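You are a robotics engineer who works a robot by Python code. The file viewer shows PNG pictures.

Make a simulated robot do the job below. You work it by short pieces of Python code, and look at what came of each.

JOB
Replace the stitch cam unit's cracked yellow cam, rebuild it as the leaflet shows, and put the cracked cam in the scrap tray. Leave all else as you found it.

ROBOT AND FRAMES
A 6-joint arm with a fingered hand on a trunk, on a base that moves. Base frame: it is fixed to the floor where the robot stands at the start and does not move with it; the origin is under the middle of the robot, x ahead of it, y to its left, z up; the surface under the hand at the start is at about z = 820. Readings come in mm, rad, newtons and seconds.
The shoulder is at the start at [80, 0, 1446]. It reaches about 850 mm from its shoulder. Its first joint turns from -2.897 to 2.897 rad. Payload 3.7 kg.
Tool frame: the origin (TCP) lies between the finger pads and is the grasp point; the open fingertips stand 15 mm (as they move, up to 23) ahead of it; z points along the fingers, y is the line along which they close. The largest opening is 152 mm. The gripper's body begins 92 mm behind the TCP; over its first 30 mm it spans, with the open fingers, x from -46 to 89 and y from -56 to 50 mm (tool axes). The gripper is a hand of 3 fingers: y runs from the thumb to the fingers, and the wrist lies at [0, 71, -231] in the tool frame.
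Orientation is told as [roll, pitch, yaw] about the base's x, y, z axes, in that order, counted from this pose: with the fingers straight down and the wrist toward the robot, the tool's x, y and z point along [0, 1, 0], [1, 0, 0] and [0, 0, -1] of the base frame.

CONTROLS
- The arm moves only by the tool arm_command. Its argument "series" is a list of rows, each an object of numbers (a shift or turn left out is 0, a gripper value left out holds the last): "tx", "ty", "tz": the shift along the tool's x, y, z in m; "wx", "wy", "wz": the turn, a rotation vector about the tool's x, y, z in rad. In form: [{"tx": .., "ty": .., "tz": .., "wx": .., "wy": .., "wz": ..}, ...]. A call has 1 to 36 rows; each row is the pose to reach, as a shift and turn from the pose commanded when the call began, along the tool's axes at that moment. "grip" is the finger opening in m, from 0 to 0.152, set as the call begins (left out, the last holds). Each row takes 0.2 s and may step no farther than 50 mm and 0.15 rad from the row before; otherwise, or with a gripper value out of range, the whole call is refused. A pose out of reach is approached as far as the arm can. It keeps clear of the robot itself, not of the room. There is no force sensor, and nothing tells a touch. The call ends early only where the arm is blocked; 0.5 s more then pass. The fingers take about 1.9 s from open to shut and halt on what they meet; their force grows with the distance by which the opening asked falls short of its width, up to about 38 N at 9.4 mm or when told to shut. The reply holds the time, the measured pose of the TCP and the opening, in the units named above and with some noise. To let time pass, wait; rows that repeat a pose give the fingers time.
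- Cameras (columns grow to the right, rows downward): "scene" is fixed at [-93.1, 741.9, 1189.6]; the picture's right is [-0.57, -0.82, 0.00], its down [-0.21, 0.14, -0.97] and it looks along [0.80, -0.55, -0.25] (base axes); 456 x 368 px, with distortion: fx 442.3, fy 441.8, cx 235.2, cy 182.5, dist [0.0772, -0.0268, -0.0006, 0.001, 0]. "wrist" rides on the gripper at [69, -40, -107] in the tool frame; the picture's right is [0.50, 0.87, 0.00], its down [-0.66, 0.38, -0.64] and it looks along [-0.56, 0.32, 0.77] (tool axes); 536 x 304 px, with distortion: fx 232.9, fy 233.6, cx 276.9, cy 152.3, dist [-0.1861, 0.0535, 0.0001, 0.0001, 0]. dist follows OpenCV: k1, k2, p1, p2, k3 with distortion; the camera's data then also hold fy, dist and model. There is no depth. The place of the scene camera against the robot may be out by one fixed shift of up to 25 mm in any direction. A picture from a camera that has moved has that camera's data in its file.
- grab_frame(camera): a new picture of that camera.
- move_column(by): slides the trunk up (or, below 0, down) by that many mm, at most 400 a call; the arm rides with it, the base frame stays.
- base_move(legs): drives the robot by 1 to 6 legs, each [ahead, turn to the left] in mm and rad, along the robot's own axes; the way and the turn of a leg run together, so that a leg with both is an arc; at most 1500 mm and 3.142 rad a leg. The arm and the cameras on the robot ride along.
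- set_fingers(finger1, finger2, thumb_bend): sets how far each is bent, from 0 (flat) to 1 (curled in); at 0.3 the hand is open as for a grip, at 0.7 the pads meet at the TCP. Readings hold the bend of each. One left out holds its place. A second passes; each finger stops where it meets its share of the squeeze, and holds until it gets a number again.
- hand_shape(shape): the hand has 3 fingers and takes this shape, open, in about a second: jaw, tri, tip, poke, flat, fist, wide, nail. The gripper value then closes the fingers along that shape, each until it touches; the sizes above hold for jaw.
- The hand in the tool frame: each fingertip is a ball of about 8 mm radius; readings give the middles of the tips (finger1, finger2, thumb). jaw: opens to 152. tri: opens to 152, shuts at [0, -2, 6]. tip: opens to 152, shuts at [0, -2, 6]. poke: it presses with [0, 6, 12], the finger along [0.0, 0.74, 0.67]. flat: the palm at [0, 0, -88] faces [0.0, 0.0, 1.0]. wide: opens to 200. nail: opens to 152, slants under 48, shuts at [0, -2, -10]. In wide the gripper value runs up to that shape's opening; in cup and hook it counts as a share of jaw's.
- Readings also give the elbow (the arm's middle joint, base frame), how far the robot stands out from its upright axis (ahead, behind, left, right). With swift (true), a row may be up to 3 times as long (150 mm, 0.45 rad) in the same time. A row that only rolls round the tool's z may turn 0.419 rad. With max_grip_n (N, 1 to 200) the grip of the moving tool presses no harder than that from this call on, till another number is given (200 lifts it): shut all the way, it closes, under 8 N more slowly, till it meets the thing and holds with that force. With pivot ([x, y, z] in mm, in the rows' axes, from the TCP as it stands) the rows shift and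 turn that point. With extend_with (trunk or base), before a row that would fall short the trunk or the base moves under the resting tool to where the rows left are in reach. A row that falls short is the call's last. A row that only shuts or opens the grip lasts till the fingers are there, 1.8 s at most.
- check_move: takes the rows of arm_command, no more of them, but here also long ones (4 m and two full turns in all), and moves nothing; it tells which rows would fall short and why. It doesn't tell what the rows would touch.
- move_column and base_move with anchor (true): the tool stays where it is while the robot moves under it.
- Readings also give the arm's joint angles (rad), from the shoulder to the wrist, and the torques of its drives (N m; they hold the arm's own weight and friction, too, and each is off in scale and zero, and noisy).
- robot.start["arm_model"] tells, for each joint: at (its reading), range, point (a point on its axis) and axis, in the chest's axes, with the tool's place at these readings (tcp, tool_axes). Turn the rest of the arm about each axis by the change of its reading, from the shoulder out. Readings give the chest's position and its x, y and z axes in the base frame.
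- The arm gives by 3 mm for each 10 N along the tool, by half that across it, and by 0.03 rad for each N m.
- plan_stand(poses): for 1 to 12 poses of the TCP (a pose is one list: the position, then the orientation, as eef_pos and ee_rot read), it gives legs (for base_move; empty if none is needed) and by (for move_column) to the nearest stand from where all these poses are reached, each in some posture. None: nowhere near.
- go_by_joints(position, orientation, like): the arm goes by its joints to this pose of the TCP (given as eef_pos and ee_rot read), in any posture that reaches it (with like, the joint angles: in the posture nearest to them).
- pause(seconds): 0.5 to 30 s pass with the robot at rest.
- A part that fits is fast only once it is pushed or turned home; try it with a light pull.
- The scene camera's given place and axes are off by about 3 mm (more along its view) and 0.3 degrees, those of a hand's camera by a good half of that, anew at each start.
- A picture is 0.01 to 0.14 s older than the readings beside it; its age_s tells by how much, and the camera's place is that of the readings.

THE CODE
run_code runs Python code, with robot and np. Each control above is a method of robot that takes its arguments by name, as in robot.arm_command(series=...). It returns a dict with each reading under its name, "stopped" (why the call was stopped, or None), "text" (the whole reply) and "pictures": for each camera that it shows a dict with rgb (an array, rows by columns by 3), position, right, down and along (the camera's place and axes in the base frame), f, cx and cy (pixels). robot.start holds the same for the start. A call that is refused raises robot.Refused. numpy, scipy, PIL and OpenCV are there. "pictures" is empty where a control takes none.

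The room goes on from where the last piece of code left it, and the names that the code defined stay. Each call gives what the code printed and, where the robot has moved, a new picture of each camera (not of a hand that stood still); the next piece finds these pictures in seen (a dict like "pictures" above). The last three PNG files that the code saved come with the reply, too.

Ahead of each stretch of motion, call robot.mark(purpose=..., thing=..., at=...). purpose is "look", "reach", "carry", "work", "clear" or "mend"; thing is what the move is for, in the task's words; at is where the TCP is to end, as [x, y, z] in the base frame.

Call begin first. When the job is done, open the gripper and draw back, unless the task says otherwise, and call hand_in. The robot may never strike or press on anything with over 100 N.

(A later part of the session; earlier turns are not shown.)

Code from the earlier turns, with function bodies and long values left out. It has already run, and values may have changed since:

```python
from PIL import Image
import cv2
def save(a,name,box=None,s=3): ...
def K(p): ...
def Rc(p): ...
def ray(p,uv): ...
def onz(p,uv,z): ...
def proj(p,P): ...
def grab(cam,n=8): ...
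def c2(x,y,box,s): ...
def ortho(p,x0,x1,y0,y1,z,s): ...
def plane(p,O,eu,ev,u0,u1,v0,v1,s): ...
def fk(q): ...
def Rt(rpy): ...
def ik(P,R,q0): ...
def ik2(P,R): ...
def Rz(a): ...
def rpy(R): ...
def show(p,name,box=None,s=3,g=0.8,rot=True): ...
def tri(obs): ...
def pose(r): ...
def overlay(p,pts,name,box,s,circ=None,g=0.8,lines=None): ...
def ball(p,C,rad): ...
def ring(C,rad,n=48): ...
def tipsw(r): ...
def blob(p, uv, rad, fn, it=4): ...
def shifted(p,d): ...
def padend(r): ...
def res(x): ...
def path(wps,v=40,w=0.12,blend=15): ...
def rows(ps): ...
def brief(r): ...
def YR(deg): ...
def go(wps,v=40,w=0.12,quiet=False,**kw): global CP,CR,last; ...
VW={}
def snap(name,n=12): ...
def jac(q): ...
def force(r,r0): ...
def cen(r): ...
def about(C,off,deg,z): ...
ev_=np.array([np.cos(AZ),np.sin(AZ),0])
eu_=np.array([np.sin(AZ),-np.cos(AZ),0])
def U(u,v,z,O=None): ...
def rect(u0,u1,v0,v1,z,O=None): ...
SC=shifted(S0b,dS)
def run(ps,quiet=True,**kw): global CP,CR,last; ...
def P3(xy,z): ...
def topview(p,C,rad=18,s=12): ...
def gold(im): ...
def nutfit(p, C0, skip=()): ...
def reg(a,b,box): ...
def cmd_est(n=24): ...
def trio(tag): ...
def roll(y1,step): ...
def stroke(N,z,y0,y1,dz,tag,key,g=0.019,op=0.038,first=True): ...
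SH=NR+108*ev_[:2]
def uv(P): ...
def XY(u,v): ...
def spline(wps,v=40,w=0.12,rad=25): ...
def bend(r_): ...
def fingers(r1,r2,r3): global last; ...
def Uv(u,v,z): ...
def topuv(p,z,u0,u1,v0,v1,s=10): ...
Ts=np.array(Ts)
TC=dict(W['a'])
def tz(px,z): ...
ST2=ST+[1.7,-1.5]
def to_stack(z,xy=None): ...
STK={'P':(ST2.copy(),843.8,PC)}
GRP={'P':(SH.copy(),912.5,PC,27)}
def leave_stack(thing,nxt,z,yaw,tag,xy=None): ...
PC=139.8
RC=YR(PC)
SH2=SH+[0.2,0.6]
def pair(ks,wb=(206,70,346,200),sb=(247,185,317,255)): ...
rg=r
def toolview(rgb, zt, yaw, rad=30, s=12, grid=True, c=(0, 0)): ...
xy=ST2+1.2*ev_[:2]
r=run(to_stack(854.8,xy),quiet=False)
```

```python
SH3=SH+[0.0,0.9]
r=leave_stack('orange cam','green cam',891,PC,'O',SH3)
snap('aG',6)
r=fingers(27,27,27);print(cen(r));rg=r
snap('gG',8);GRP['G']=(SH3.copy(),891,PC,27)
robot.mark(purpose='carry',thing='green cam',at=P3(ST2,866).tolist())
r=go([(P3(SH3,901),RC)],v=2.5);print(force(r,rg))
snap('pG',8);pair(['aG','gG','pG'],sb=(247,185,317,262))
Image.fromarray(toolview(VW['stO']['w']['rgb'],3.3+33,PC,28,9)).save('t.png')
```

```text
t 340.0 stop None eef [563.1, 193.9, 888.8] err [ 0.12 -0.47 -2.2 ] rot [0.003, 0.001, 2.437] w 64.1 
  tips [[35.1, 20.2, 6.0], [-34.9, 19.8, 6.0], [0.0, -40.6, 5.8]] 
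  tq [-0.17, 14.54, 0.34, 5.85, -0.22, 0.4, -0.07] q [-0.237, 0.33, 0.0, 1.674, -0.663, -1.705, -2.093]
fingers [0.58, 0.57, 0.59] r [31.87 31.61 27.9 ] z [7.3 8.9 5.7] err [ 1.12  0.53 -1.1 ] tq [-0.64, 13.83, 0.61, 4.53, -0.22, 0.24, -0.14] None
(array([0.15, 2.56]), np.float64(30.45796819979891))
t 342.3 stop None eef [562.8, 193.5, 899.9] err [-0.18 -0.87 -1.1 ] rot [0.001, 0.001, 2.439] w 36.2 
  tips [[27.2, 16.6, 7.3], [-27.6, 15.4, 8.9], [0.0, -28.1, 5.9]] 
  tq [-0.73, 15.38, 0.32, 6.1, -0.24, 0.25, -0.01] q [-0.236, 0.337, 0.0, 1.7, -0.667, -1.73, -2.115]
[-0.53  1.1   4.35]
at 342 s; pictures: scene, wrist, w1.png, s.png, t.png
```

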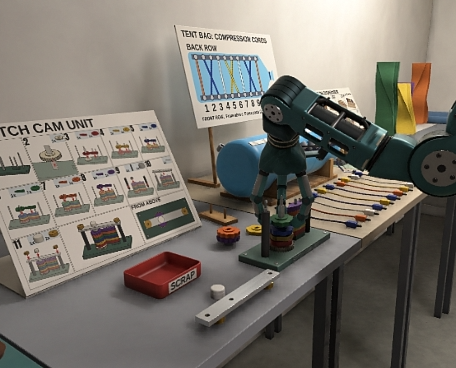

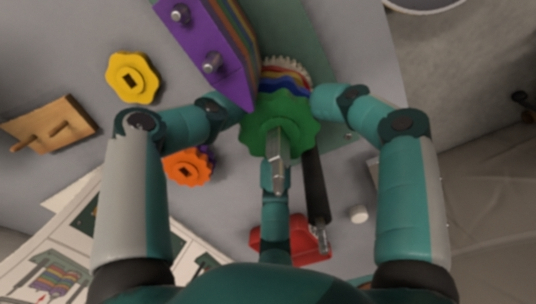

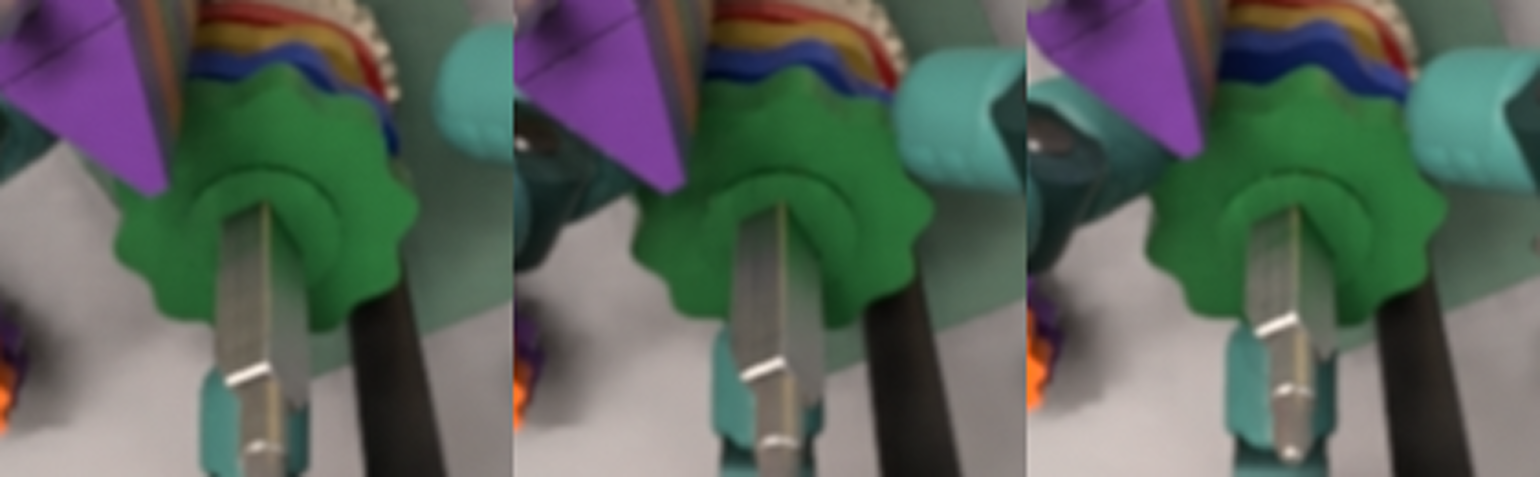

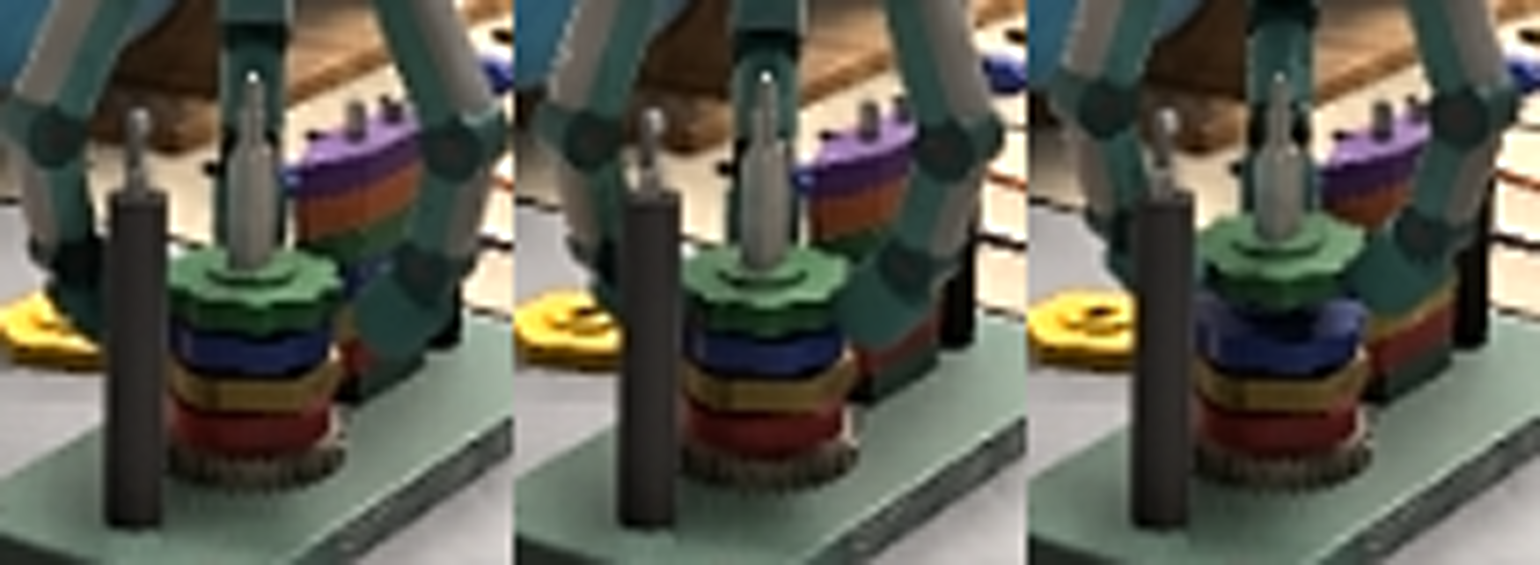

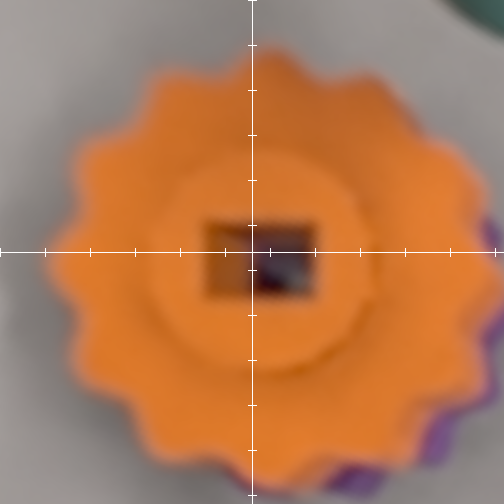

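```python
r=go([(P3(SH3,935),RC,3.5),(P3(SH3,963),RC,6)])
p,sc=snap('upG',12)
Image.fromarray(np.hstack([toolview(VW['pG']['w']['rgb'],3,PC,28,9),toolview(VW['upG']['w']['rgb'],3,PC,28,9)])).save('t.png')
save(np.hstack([VW[k]['s']['rgb'][165:255,250:315] for k in('upO','upG')])*1.5,'s.png',None,10)
```

```text
t 345.8 stop None eef [561.9, 194.7, 961.0] err [-1.08  0.33 -2.  ] rot [-0.001, 0.002, 2.437] w 36.3 
  tips [[27.2, 16.6, 7.3], [-27.6, 15.4, 8.9], [0.0, -28.1, 5.9]] 
  tq [-0.17, 16.05, 0.53, 5.18, -0.31, 0.31, -0.14] q [-0.239, 0.414, 0.0, 1.838, -0.702, -1.897, -2.251]
at 346 s; pictures: scene, wrist, t.png, s.png
```

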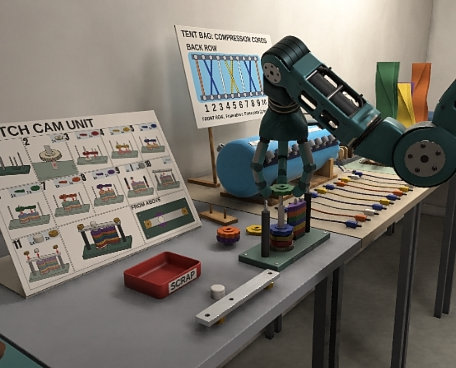

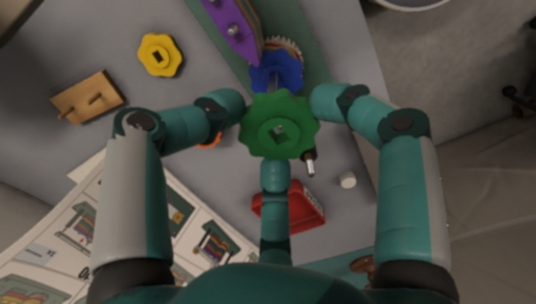

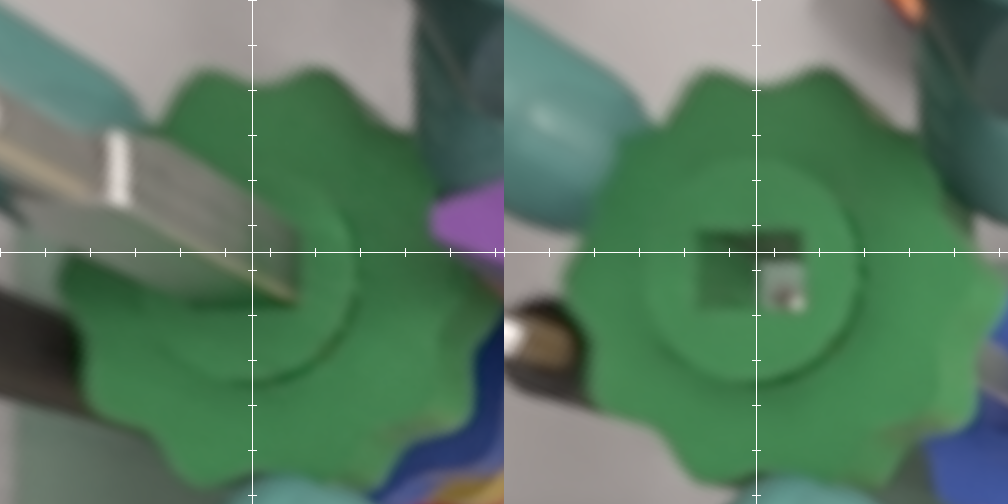

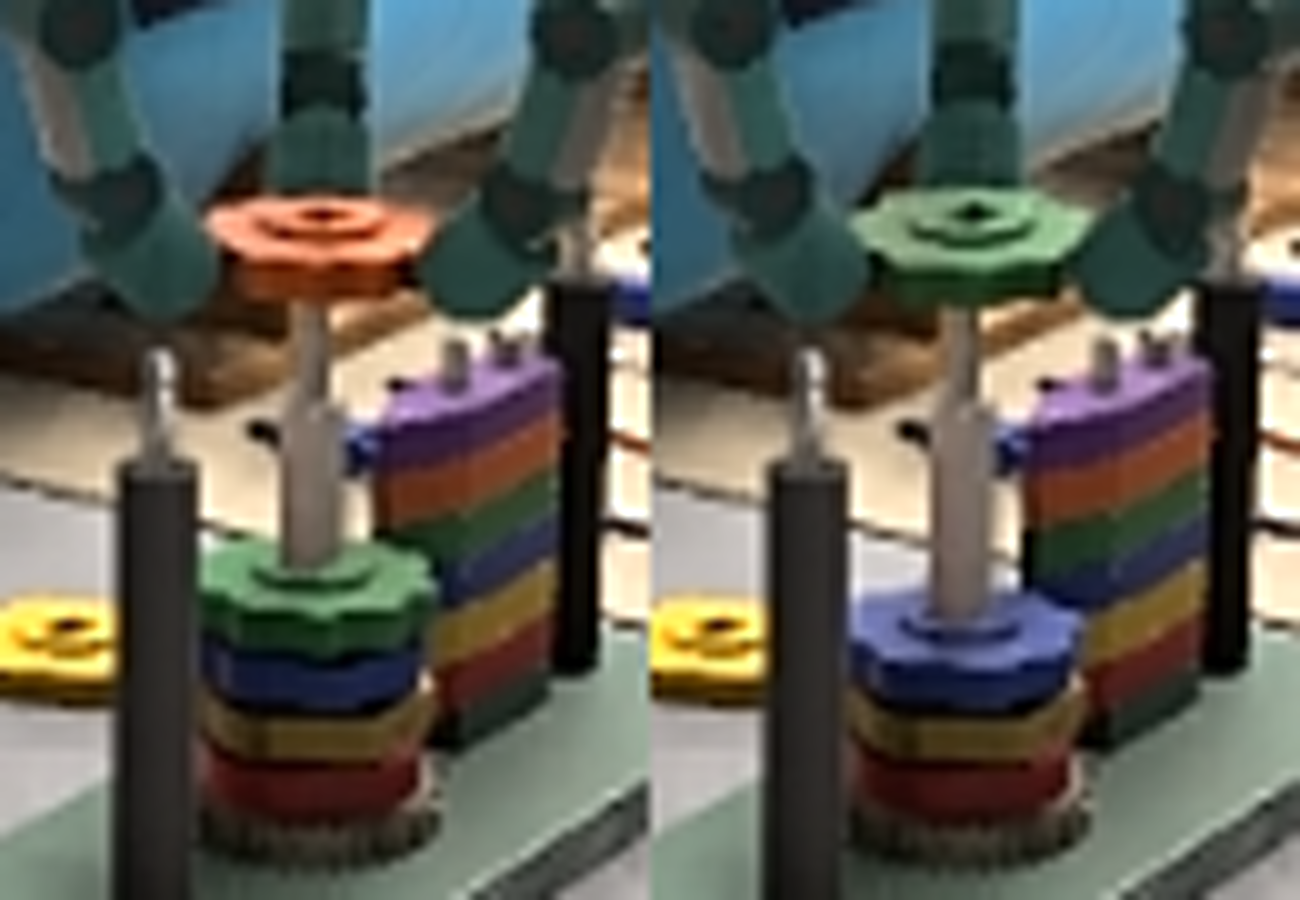

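```python
xy=ST2+1.2*eu_[:2]-0.1*ev_[:2]
r=run(to_stack(866,xy),quiet=False);print(force(r,VW['pkP0']['r']))
snap('pkG',8);STK['G']=(xy.copy(),866.3,PC)
pair(['pkO','pkG'],sb=(198,200,262,260))
```

```text
t 347.8 stop None eef [665.3, 252.0, 866.0] err [-0.47 -0.58  0.  ] rot [-0.001, 0.001, 2.437] w 36.2 
  tips [[27.2, 16.6, 7.3], [-27.6, 15.4, 8.9], [0.0, -28.1, 5.9]] 
  tq [-0.26, 19.5, 0.33, 4.77, -0.21, 0.14, -0.13] q [-0.232, 0.714, 0.0, 0.902, -0.668, -1.395, -1.857]
[-0.17 -0.03 -2.84]
at 348 s; pictures: scene, wrist, w1.png, s.png
```

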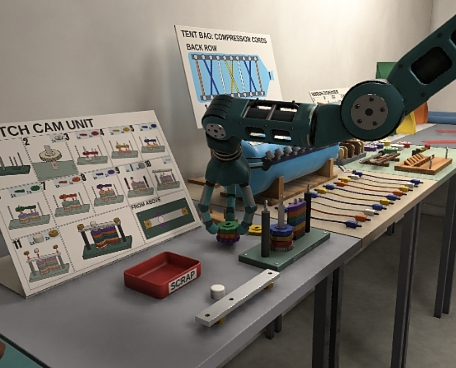

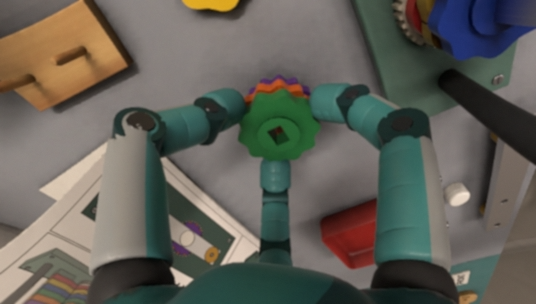

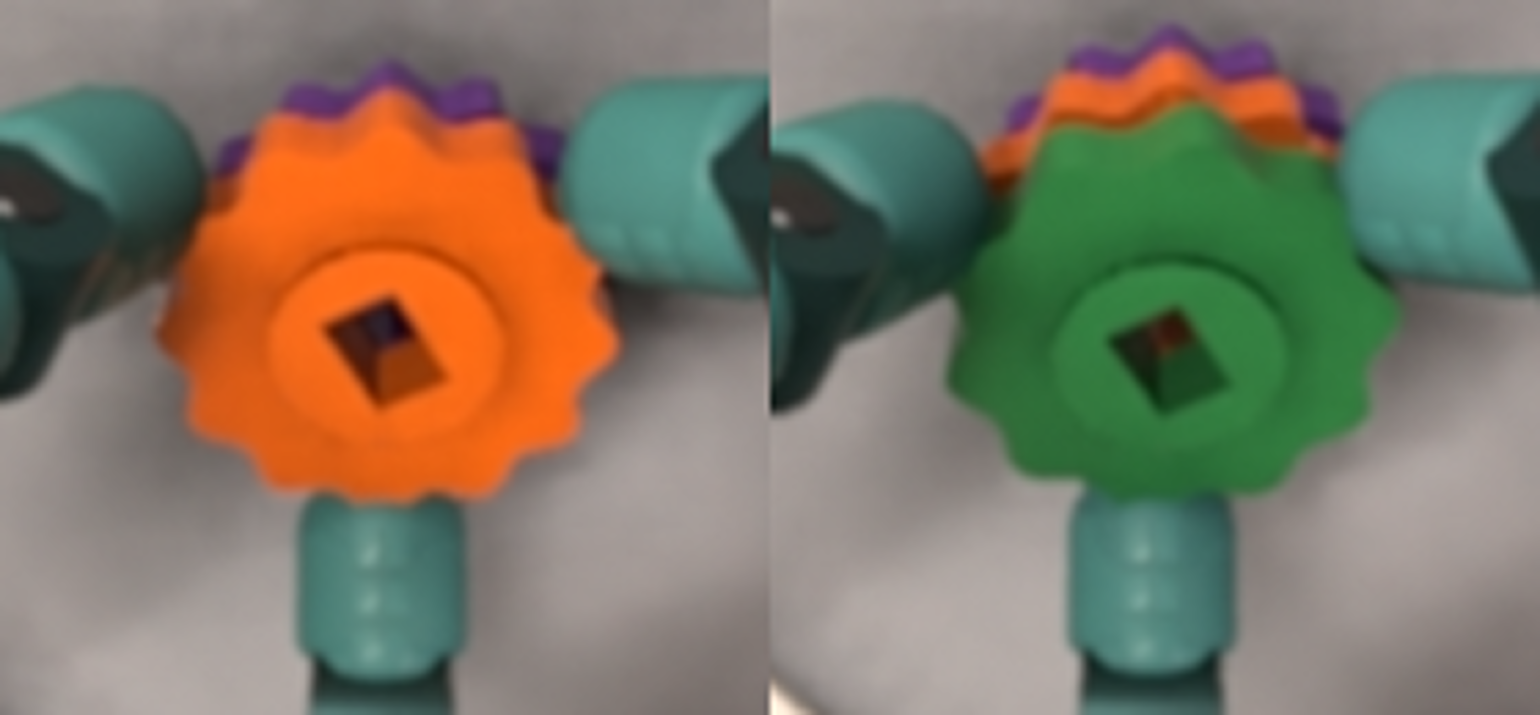

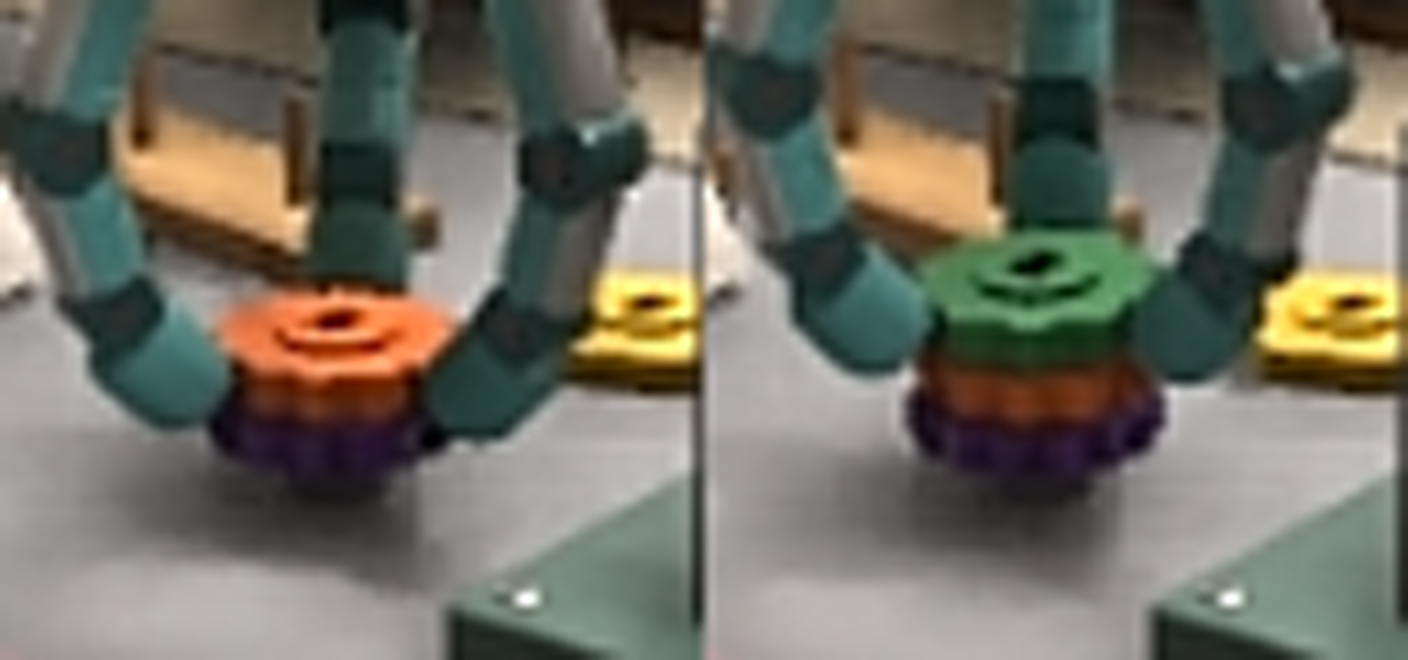

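```python
SH4=SH3-0.6*eu_[:2]
r=leave_stack('green cam','blue cam',880,PC,'G',SH4)
snap('aU',6)
r=fingers(26.5,26.5,26.8);print(cen(r));rg=r
snap('gU',8);GRP['U']=(SH4.copy(),880,PC,26.5)
robot.mark(purpose='carry',thing='blue cam',at=P3(ST2,877).tolist())
r=go([(P3(SH4,890),RC)],v=2.5);print(force(r,rg))
snap('pU',8);pair(['aU','gU','pU'],sb=(247,185,317,262))
Image.fromarray(toolview(VW['stG']['w']['rgb'],3.3+33,PC,28,9)).save('t.png')
```

```text
t 352.5 stop None eef [562.0, 195.3, 879.7] err [-0.42  1.12 -0.3 ] rot [0.001, 0.001, 2.437] w 63.5 
  tips [[35.4, 20.0, 6.7], [-35.0, 20.2, 6.2], [-0.2, -39.7, 6.2]] 
  tq [-1.07, 14.27, 0.5, 5.81, -0.29, 0.36, -0.1] q [-0.239, 0.321, 0.0, 1.648, -0.661, -1.679, -2.068]
fingers [0.58, 0.58, 0.6] r [31.04 29.72 28.  ] z [6.6 7.6 7. ] err [-0.12  1.02  0.1 ] tq [-0.67, 14.65, 0.39, 5.17, -0.15, 0.04, -0.13] None
(array([0.76, 1.59]), np.float64(29.588136989163786))
t 354.8 stop None eef [563.7, 194.7, 888.2] err [ 1.28  0.52 -1.8 ] rot [0.001, 0.001, 2.439] w 36.4 
  tips [[26.6, 16.0, 6.6], [-27.0, 15.8, 6.7], [-0.3, -28.0, 7.0]] 
  tq [-1.26, 13.87, 0.35, 5.49, -0.21, -0.81, -0.31] q [-0.239, 0.325, 0.0, 1.677, -0.665, -1.703, -2.089]
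[-3.7  -0.6   2.61]
at 355 s; pictures: scene, wrist, w1.png, s.png, t.png
```

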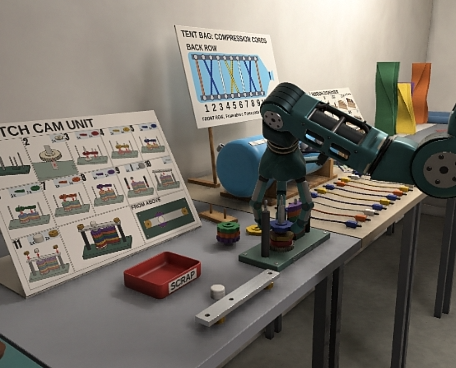

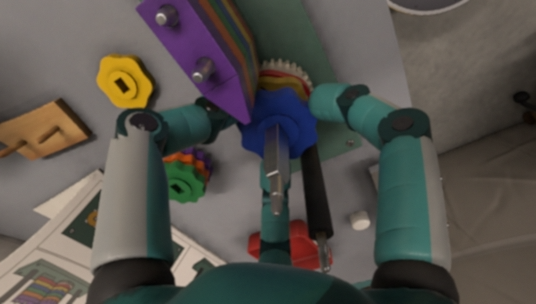

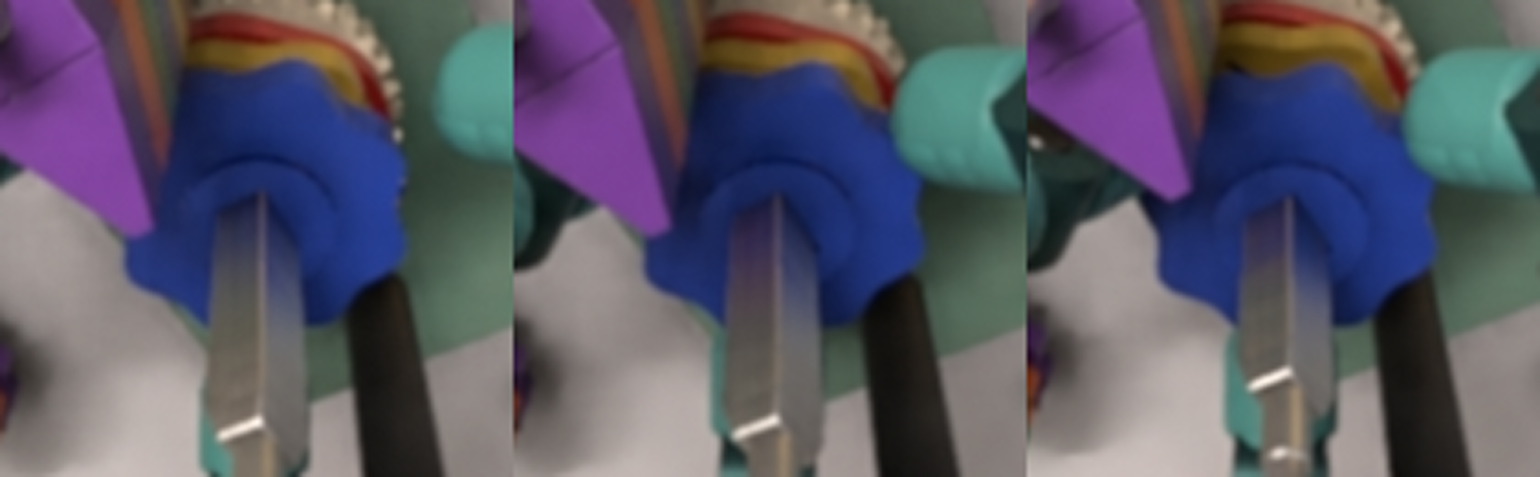

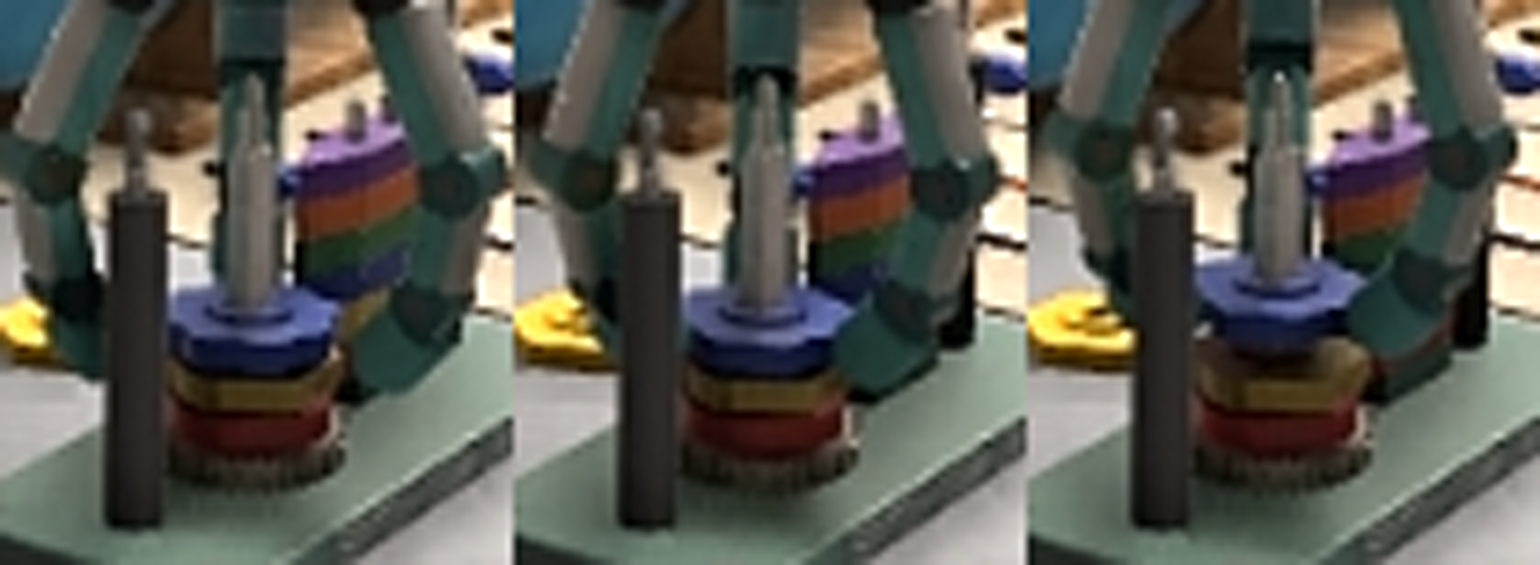

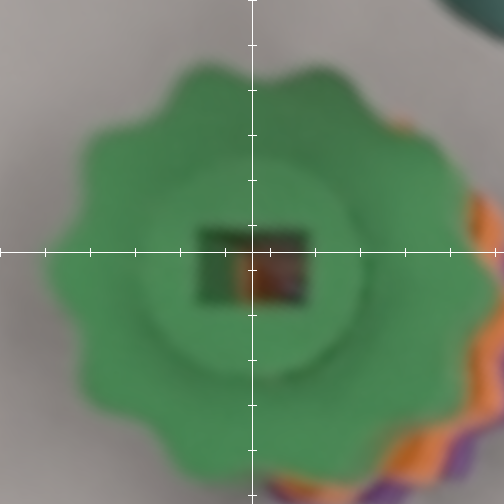

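```python
r=go([(P3(SH3,895),RC,3),(P3(SH3,935),RC,3.5),(P3(SH3,963),RC,6)])
p,sc=snap('upU',12)
Image.fromarray(np.hstack([toolview(VW['pU']['w']['rgb'],3,PC,28,9),toolview(VW['upU']['w']['rgb'],3,PC,28,9)])).save('t.png')
save(np.hstack([VW[k]['s']['rgb'][165:255,250:315] for k in('upG','upU')])*1.5,'s.png',None,10)
```

```text
t 358.8 stop None eef [564.1, 195.2, 961.6] err [ 1.12  0.83 -1.4 ] rot [0.001, 0.002, 2.437] w 36.4 
  tips [[26.6, 16.0, 6.6], [-27.0, 15.8, 6.7], [-0.3, -28.0, 7.0]] 
  tq [0.0, 16.09, 0.48, 5.35, -0.29, 0.37, -0.15] q [-0.239, 0.414, 0.0, 1.834, -0.7, -1.894, -2.248]
at 359 s; pictures: scene, wrist, t.png, s.png
```

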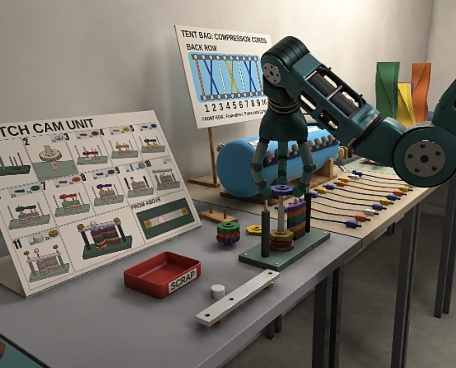

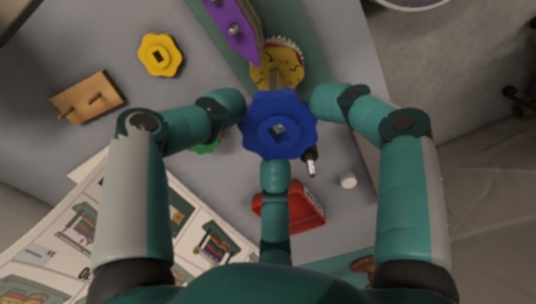

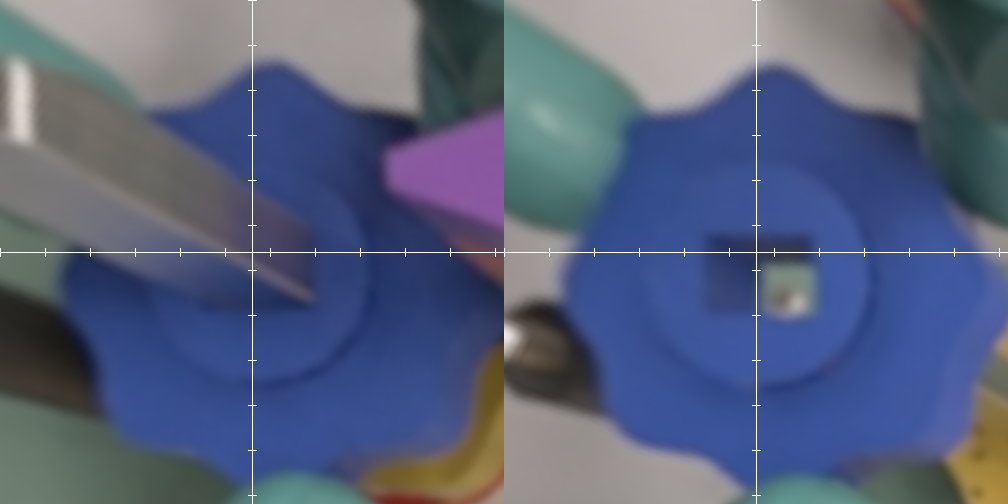

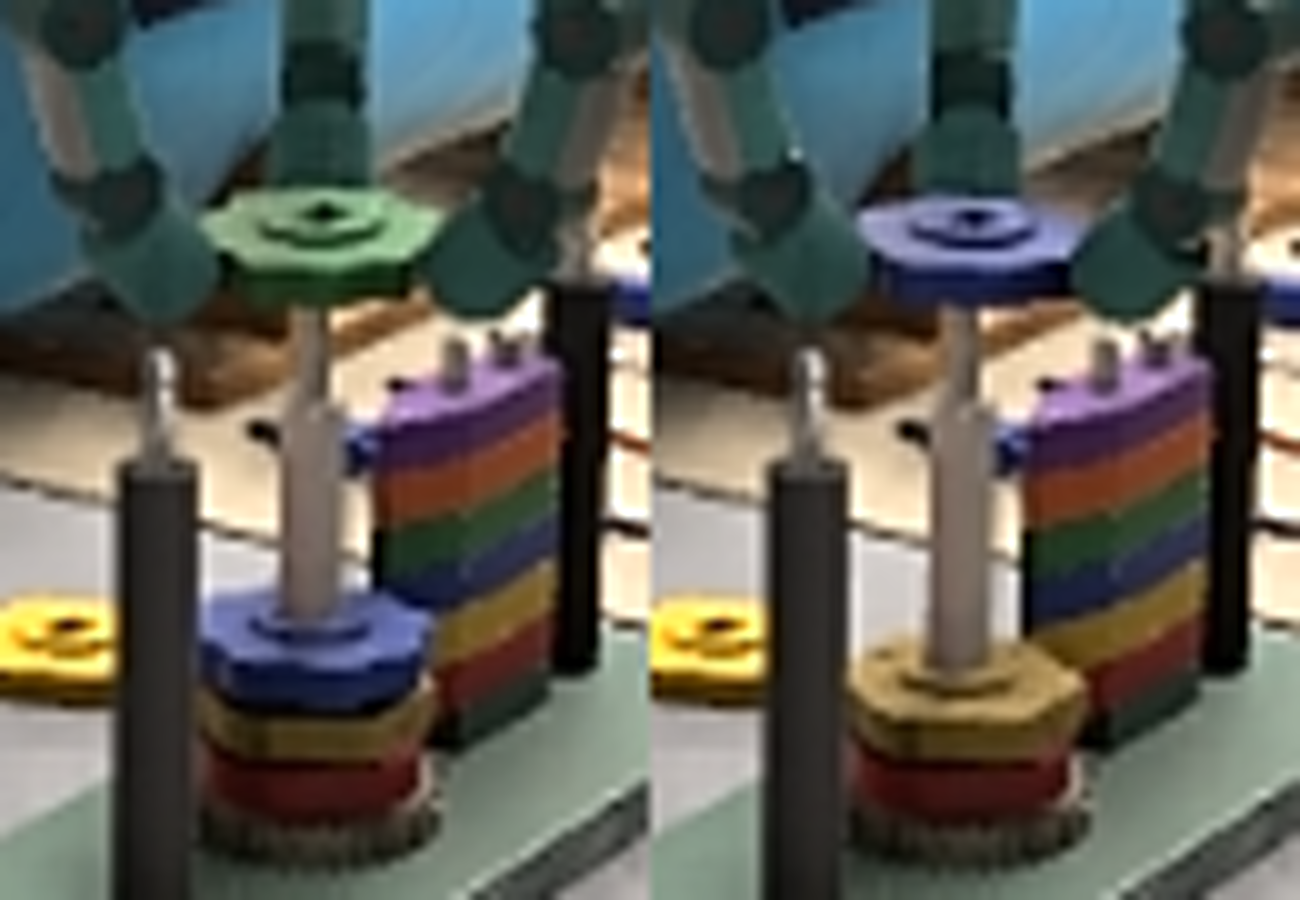

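```python
xy=STK['G'][0]+0.8*eu_[:2]+0.3*ev_[:2]
r=run(to_stack(877.2,xy),quiet=False);print(force(r,VW['pkP0']['r']))
snap('pkU',8);STK['U']=(xy.copy(),877.4,PC)
pair(['pkG','pkU'],wb=(206,60,346,190),sb=(198,195,262,260))
```

```text
t 360.9 stop None eef [665.5, 253.5, 875.8] err [-0.93  0.38 -1.4 ] rot [-0.001, 0.001, 2.437] w 36.2 
  tips [[26.6, 16.0, 6.6], [-26.3, 15.3, 7.2], [-0.3, -28.0, 7.0]] 
  tq [-0.31, 18.95, 0.11, 5.89, -0.24, 0.08, -0.15] q [-0.232, 0.716, 0.0, 0.941, -0.663, -1.426, -1.883]
[-0.52 -0.06 -1.92]
at 361 s; pictures: scene, wrist, w1.png, s.png
```

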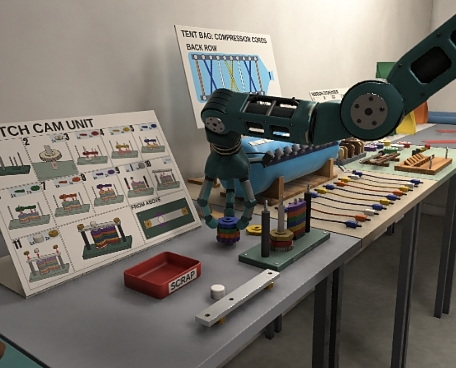

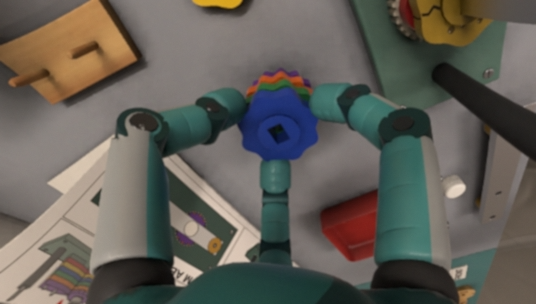

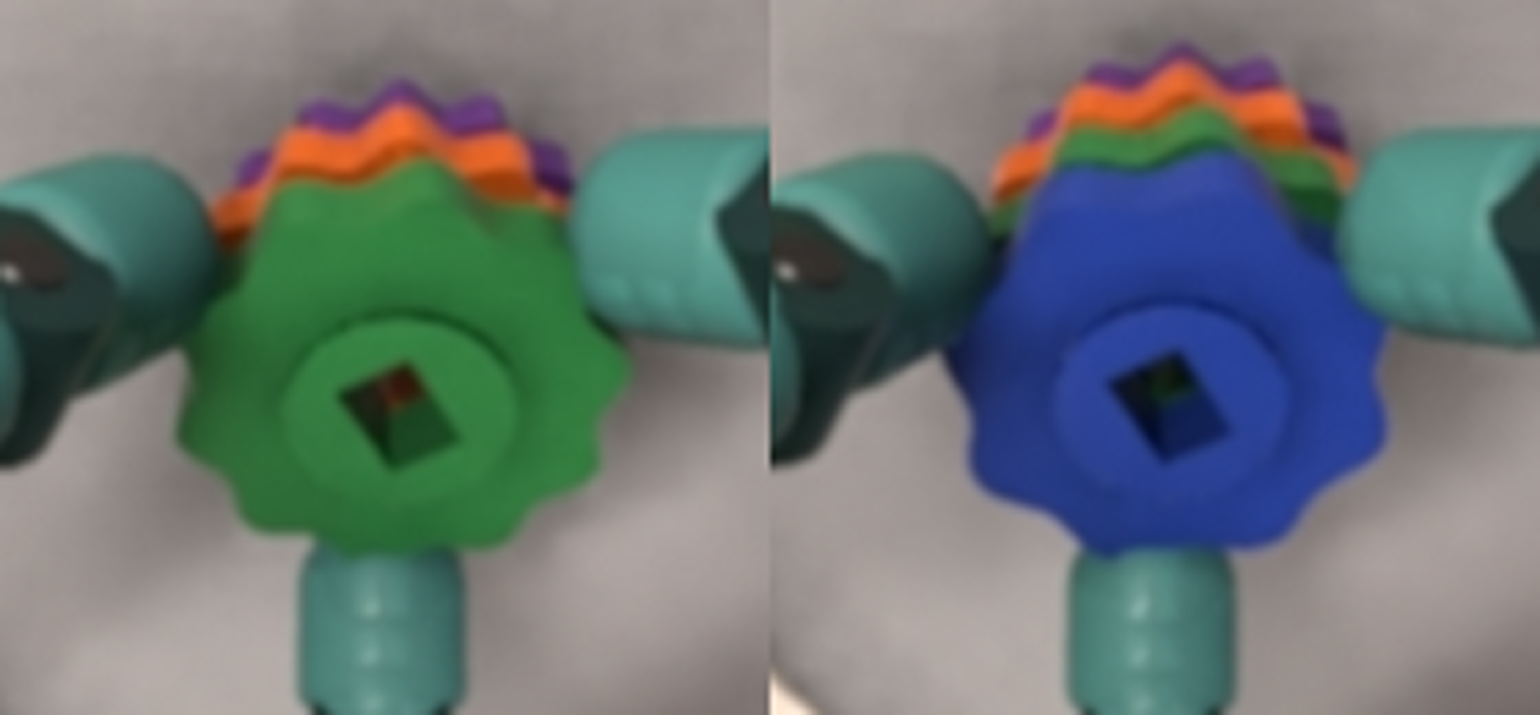

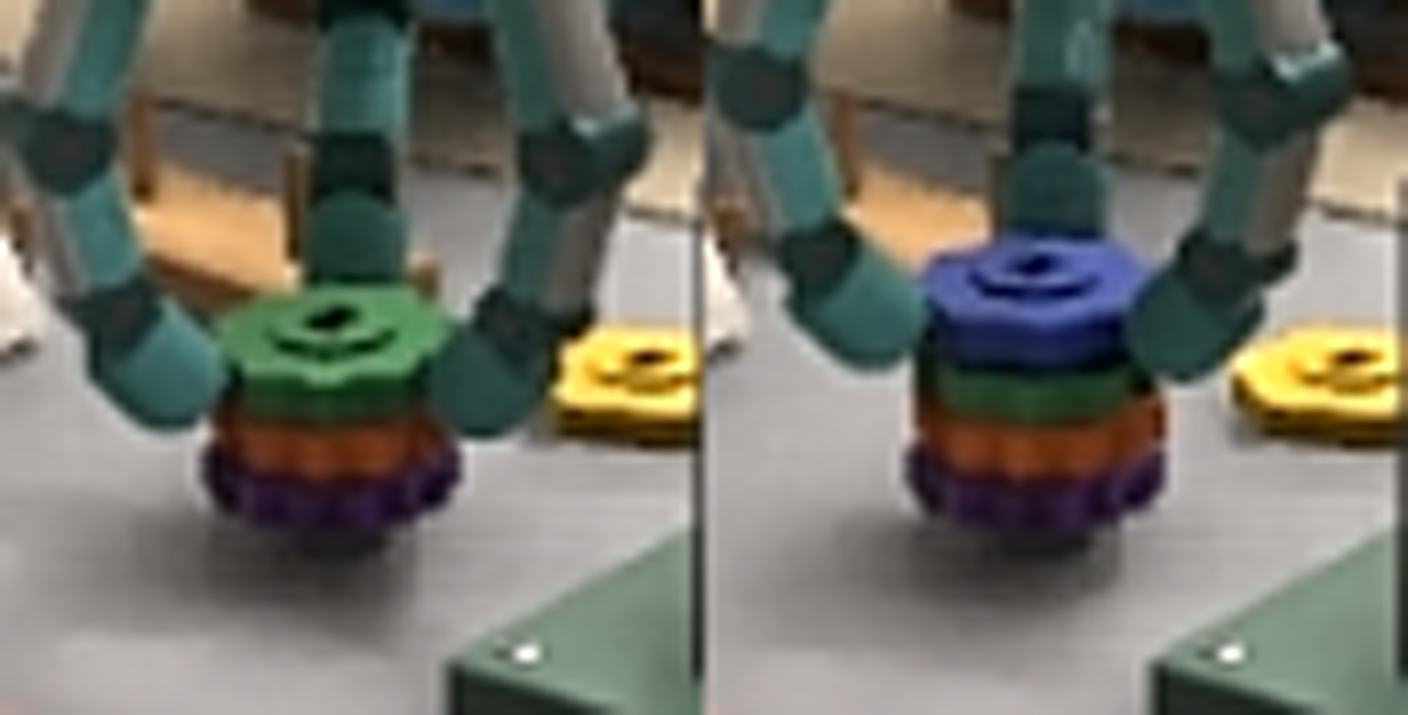

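```python
r=leave_stack('blue cam','cracked yellow cam',869,PC,'U',SH3)
snap('aY',6)
r=fingers(24.5,24.5,24.8);print(cen(r));rg=r
snap('gY',8);GRP['Y']=(SH3.copy(),869,PC,24.5)
robot.mark(purpose='carry',thing='cracked yellow cam',at=P3(XY(100,228),845).tolist())
r=go([(P3(SH3,879),RC)],v=2.5);print(force(r,rg))
snap('pY',8);pair(['aY','gY','pY'],sb=(247,185,317,262))
Image.fromarray(toolview(VW['stU']['w']['rgb'],3.3+33,PC,28,9)).save('t.png')
```

```text
t 365.8 stop None eef [564.4, 194.1, 868.1] err [ 1.42 -0.27 -0.9 ] rot [0.001, 0.001, 2.437] w 63.2 
  tips [[34.8, 19.9, 6.1], [-35.3, 20.2, 5.6], [-1.0, -40.1, 5.8]] 
  tq [-0.38, 14.09, 0.29, 6.19, -0.26, 0.41, -0.07] q [-0.239, 0.314, 0.0, 1.613, -0.66, -1.644, -2.044]
fingers [0.57, 0.58, 0.6] r [32.77 30.37 27.2 ] z [8.1 7.7 6.2] err [ 1.32 -0.37 -0.2 ] tq [-1.26, 13.71, 0.34, 4.68, 0.09, -0.22, -0.08] None
(array([1.38, 2.91]), np.float64(30.114677743435113))
t 368.1 stop None eef [564.2, 194.6, 877.7] err [ 1.22  0.23 -1.3 ] rot [-0.001, 0.001, 2.437] w 36.5 
  tips [[28.6, 16.0, 8.1], [-26.5, 15.0, 8.0], [-0.1, -27.2, 6.2]] 
  tq [-1.3, 13.8, 0.46, 5.68, -0.06, -0.73, -0.23] q [-0.236, 0.318, 0.0, 1.642, -0.66, -1.669, -2.066]
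[-2.59 -0.58  3.94]
at 368 s; pictures: scene, wrist, w1.png, s.png, t.png
```

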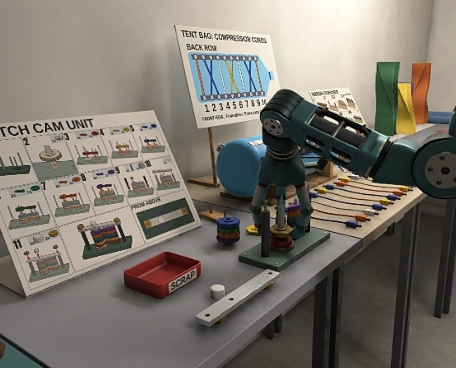

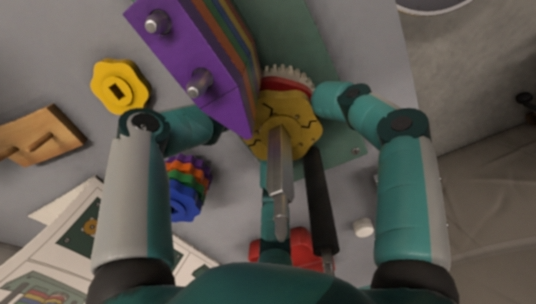

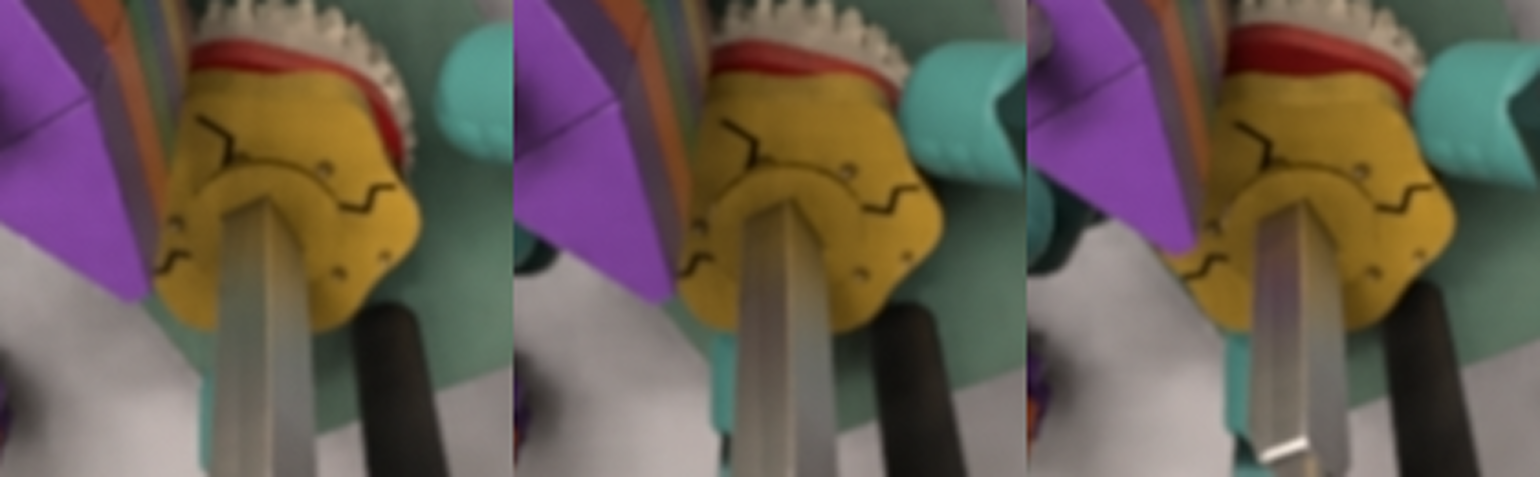

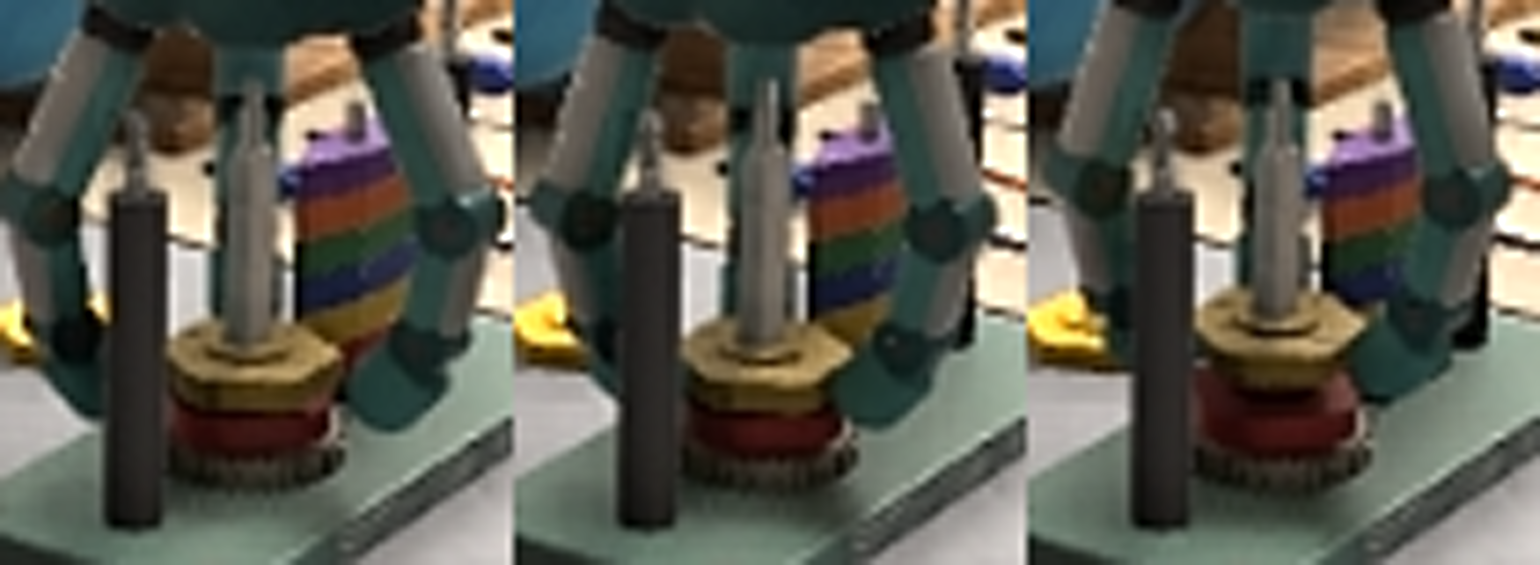

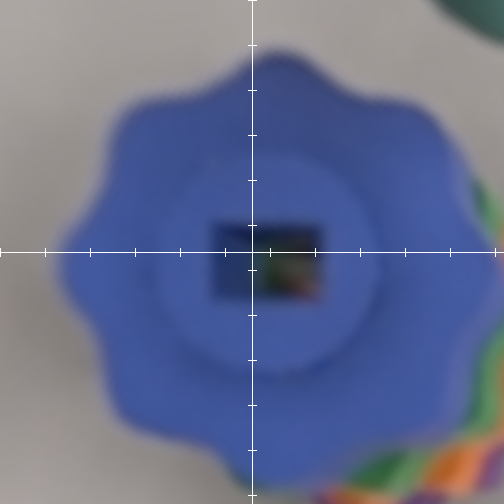

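```python
r=go([(P3(SH3,935),RC,3.8),(P3(SH3,963),RC,6)])
p,sc=snap('upY',12)
Image.fromarray(np.hstack([toolview(VW['pY']['w']['rgb'],3,PC,28,9),toolview(VW['upY']['w']['rgb'],3,PC,28,9)])).save('t.png')
def rrect(u0,u1,v0,v1,z,rad=10,rot=0):
    pts=[]
    for (cu,cv,a0) in[(u1-rad,v1-rad,0),(u0+rad,v1-rad,90),(u0+rad,v0+rad,180),(u1-rad,v0+rad,270)]:
        for a in np.radians(np.linspace(a0,a0+90,6)): pts.append([cu+rad*np.cos(a),cv+rad*np.sin(a)])
    pts=np.array(pts+pts[:1]);pts=np.vstack([np.linspace(pts[i],pts[i+1],5) for i in range(len(pts)-1)]);c=np.array([(u0+u1)/2,(v0+v1)/2])
    pts=(pts-c)@Rz(np.radians(rot))[:2,:2].T+c
    return np.array([Uv(a,b,z) for a,b in pts])
def grid(a,u1,v1,s,step=10):
    a=np.clip(a,0,255).astype(np.uint8).copy()
    for k in range(0,a.shape[1],step*s): cv2.line(a,(k,0),(k,a.shape[0]),(255,255,255),1);cv2.putText(a,str(int(v1-k/s)),(k+1,10),0,0.33,(0,255,255))
    for k in range(0,a.shape[0],step*s): cv2.line(a,(0,k),(a.shape[1],k),(255,255,255),1);cv2.putText(a,str(int(u1-k/s)),(1,k+10),0,0.33,(0,255,255))
    return a
def wcam(k):
    v=VW[k];P,R=pose(v['r']);q=dict(v['w']);q['position']=(np.array(q['position'])+P+R@Ts.mean(0))/2+1.4*Rc(q)[0];return q
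Image.fromarray(np.hstack([grid(topuv(SC,845,40,160,150,300,5)*1.6,160,300,5),grid(topuv(wcam('hL'),845,40,160,150,300,5)*1.6,160,300,5)])).save('tr.png')
overlay(SC,None,'tr2.png',(115,240,215,305),13,lines=[rrect(54,146,168,280,846),rrect(54,146,168,280,818)]);
```

```text
t 372.5 stop None eef [563.4, 193.8, 961.4] err [ 0.42 -0.57 -1.6 ] rot [0.001, 0.001, 2.437] w 36.1 
  tips [[29.3, 16.4, 7.9], [-26.5, 15.0, 8.0], [-0.1, -25.3, 5.1]] 
  tq [-0.69, 16.34, 0.07, 5.14, -0.2, 0.33, -0.14] q [-0.237, 0.412, 0.0, 1.836, -0.7, -1.895, -2.25]
at 373 s; pictures: scene, wrist, t.png, tr.png, tr2.png
```

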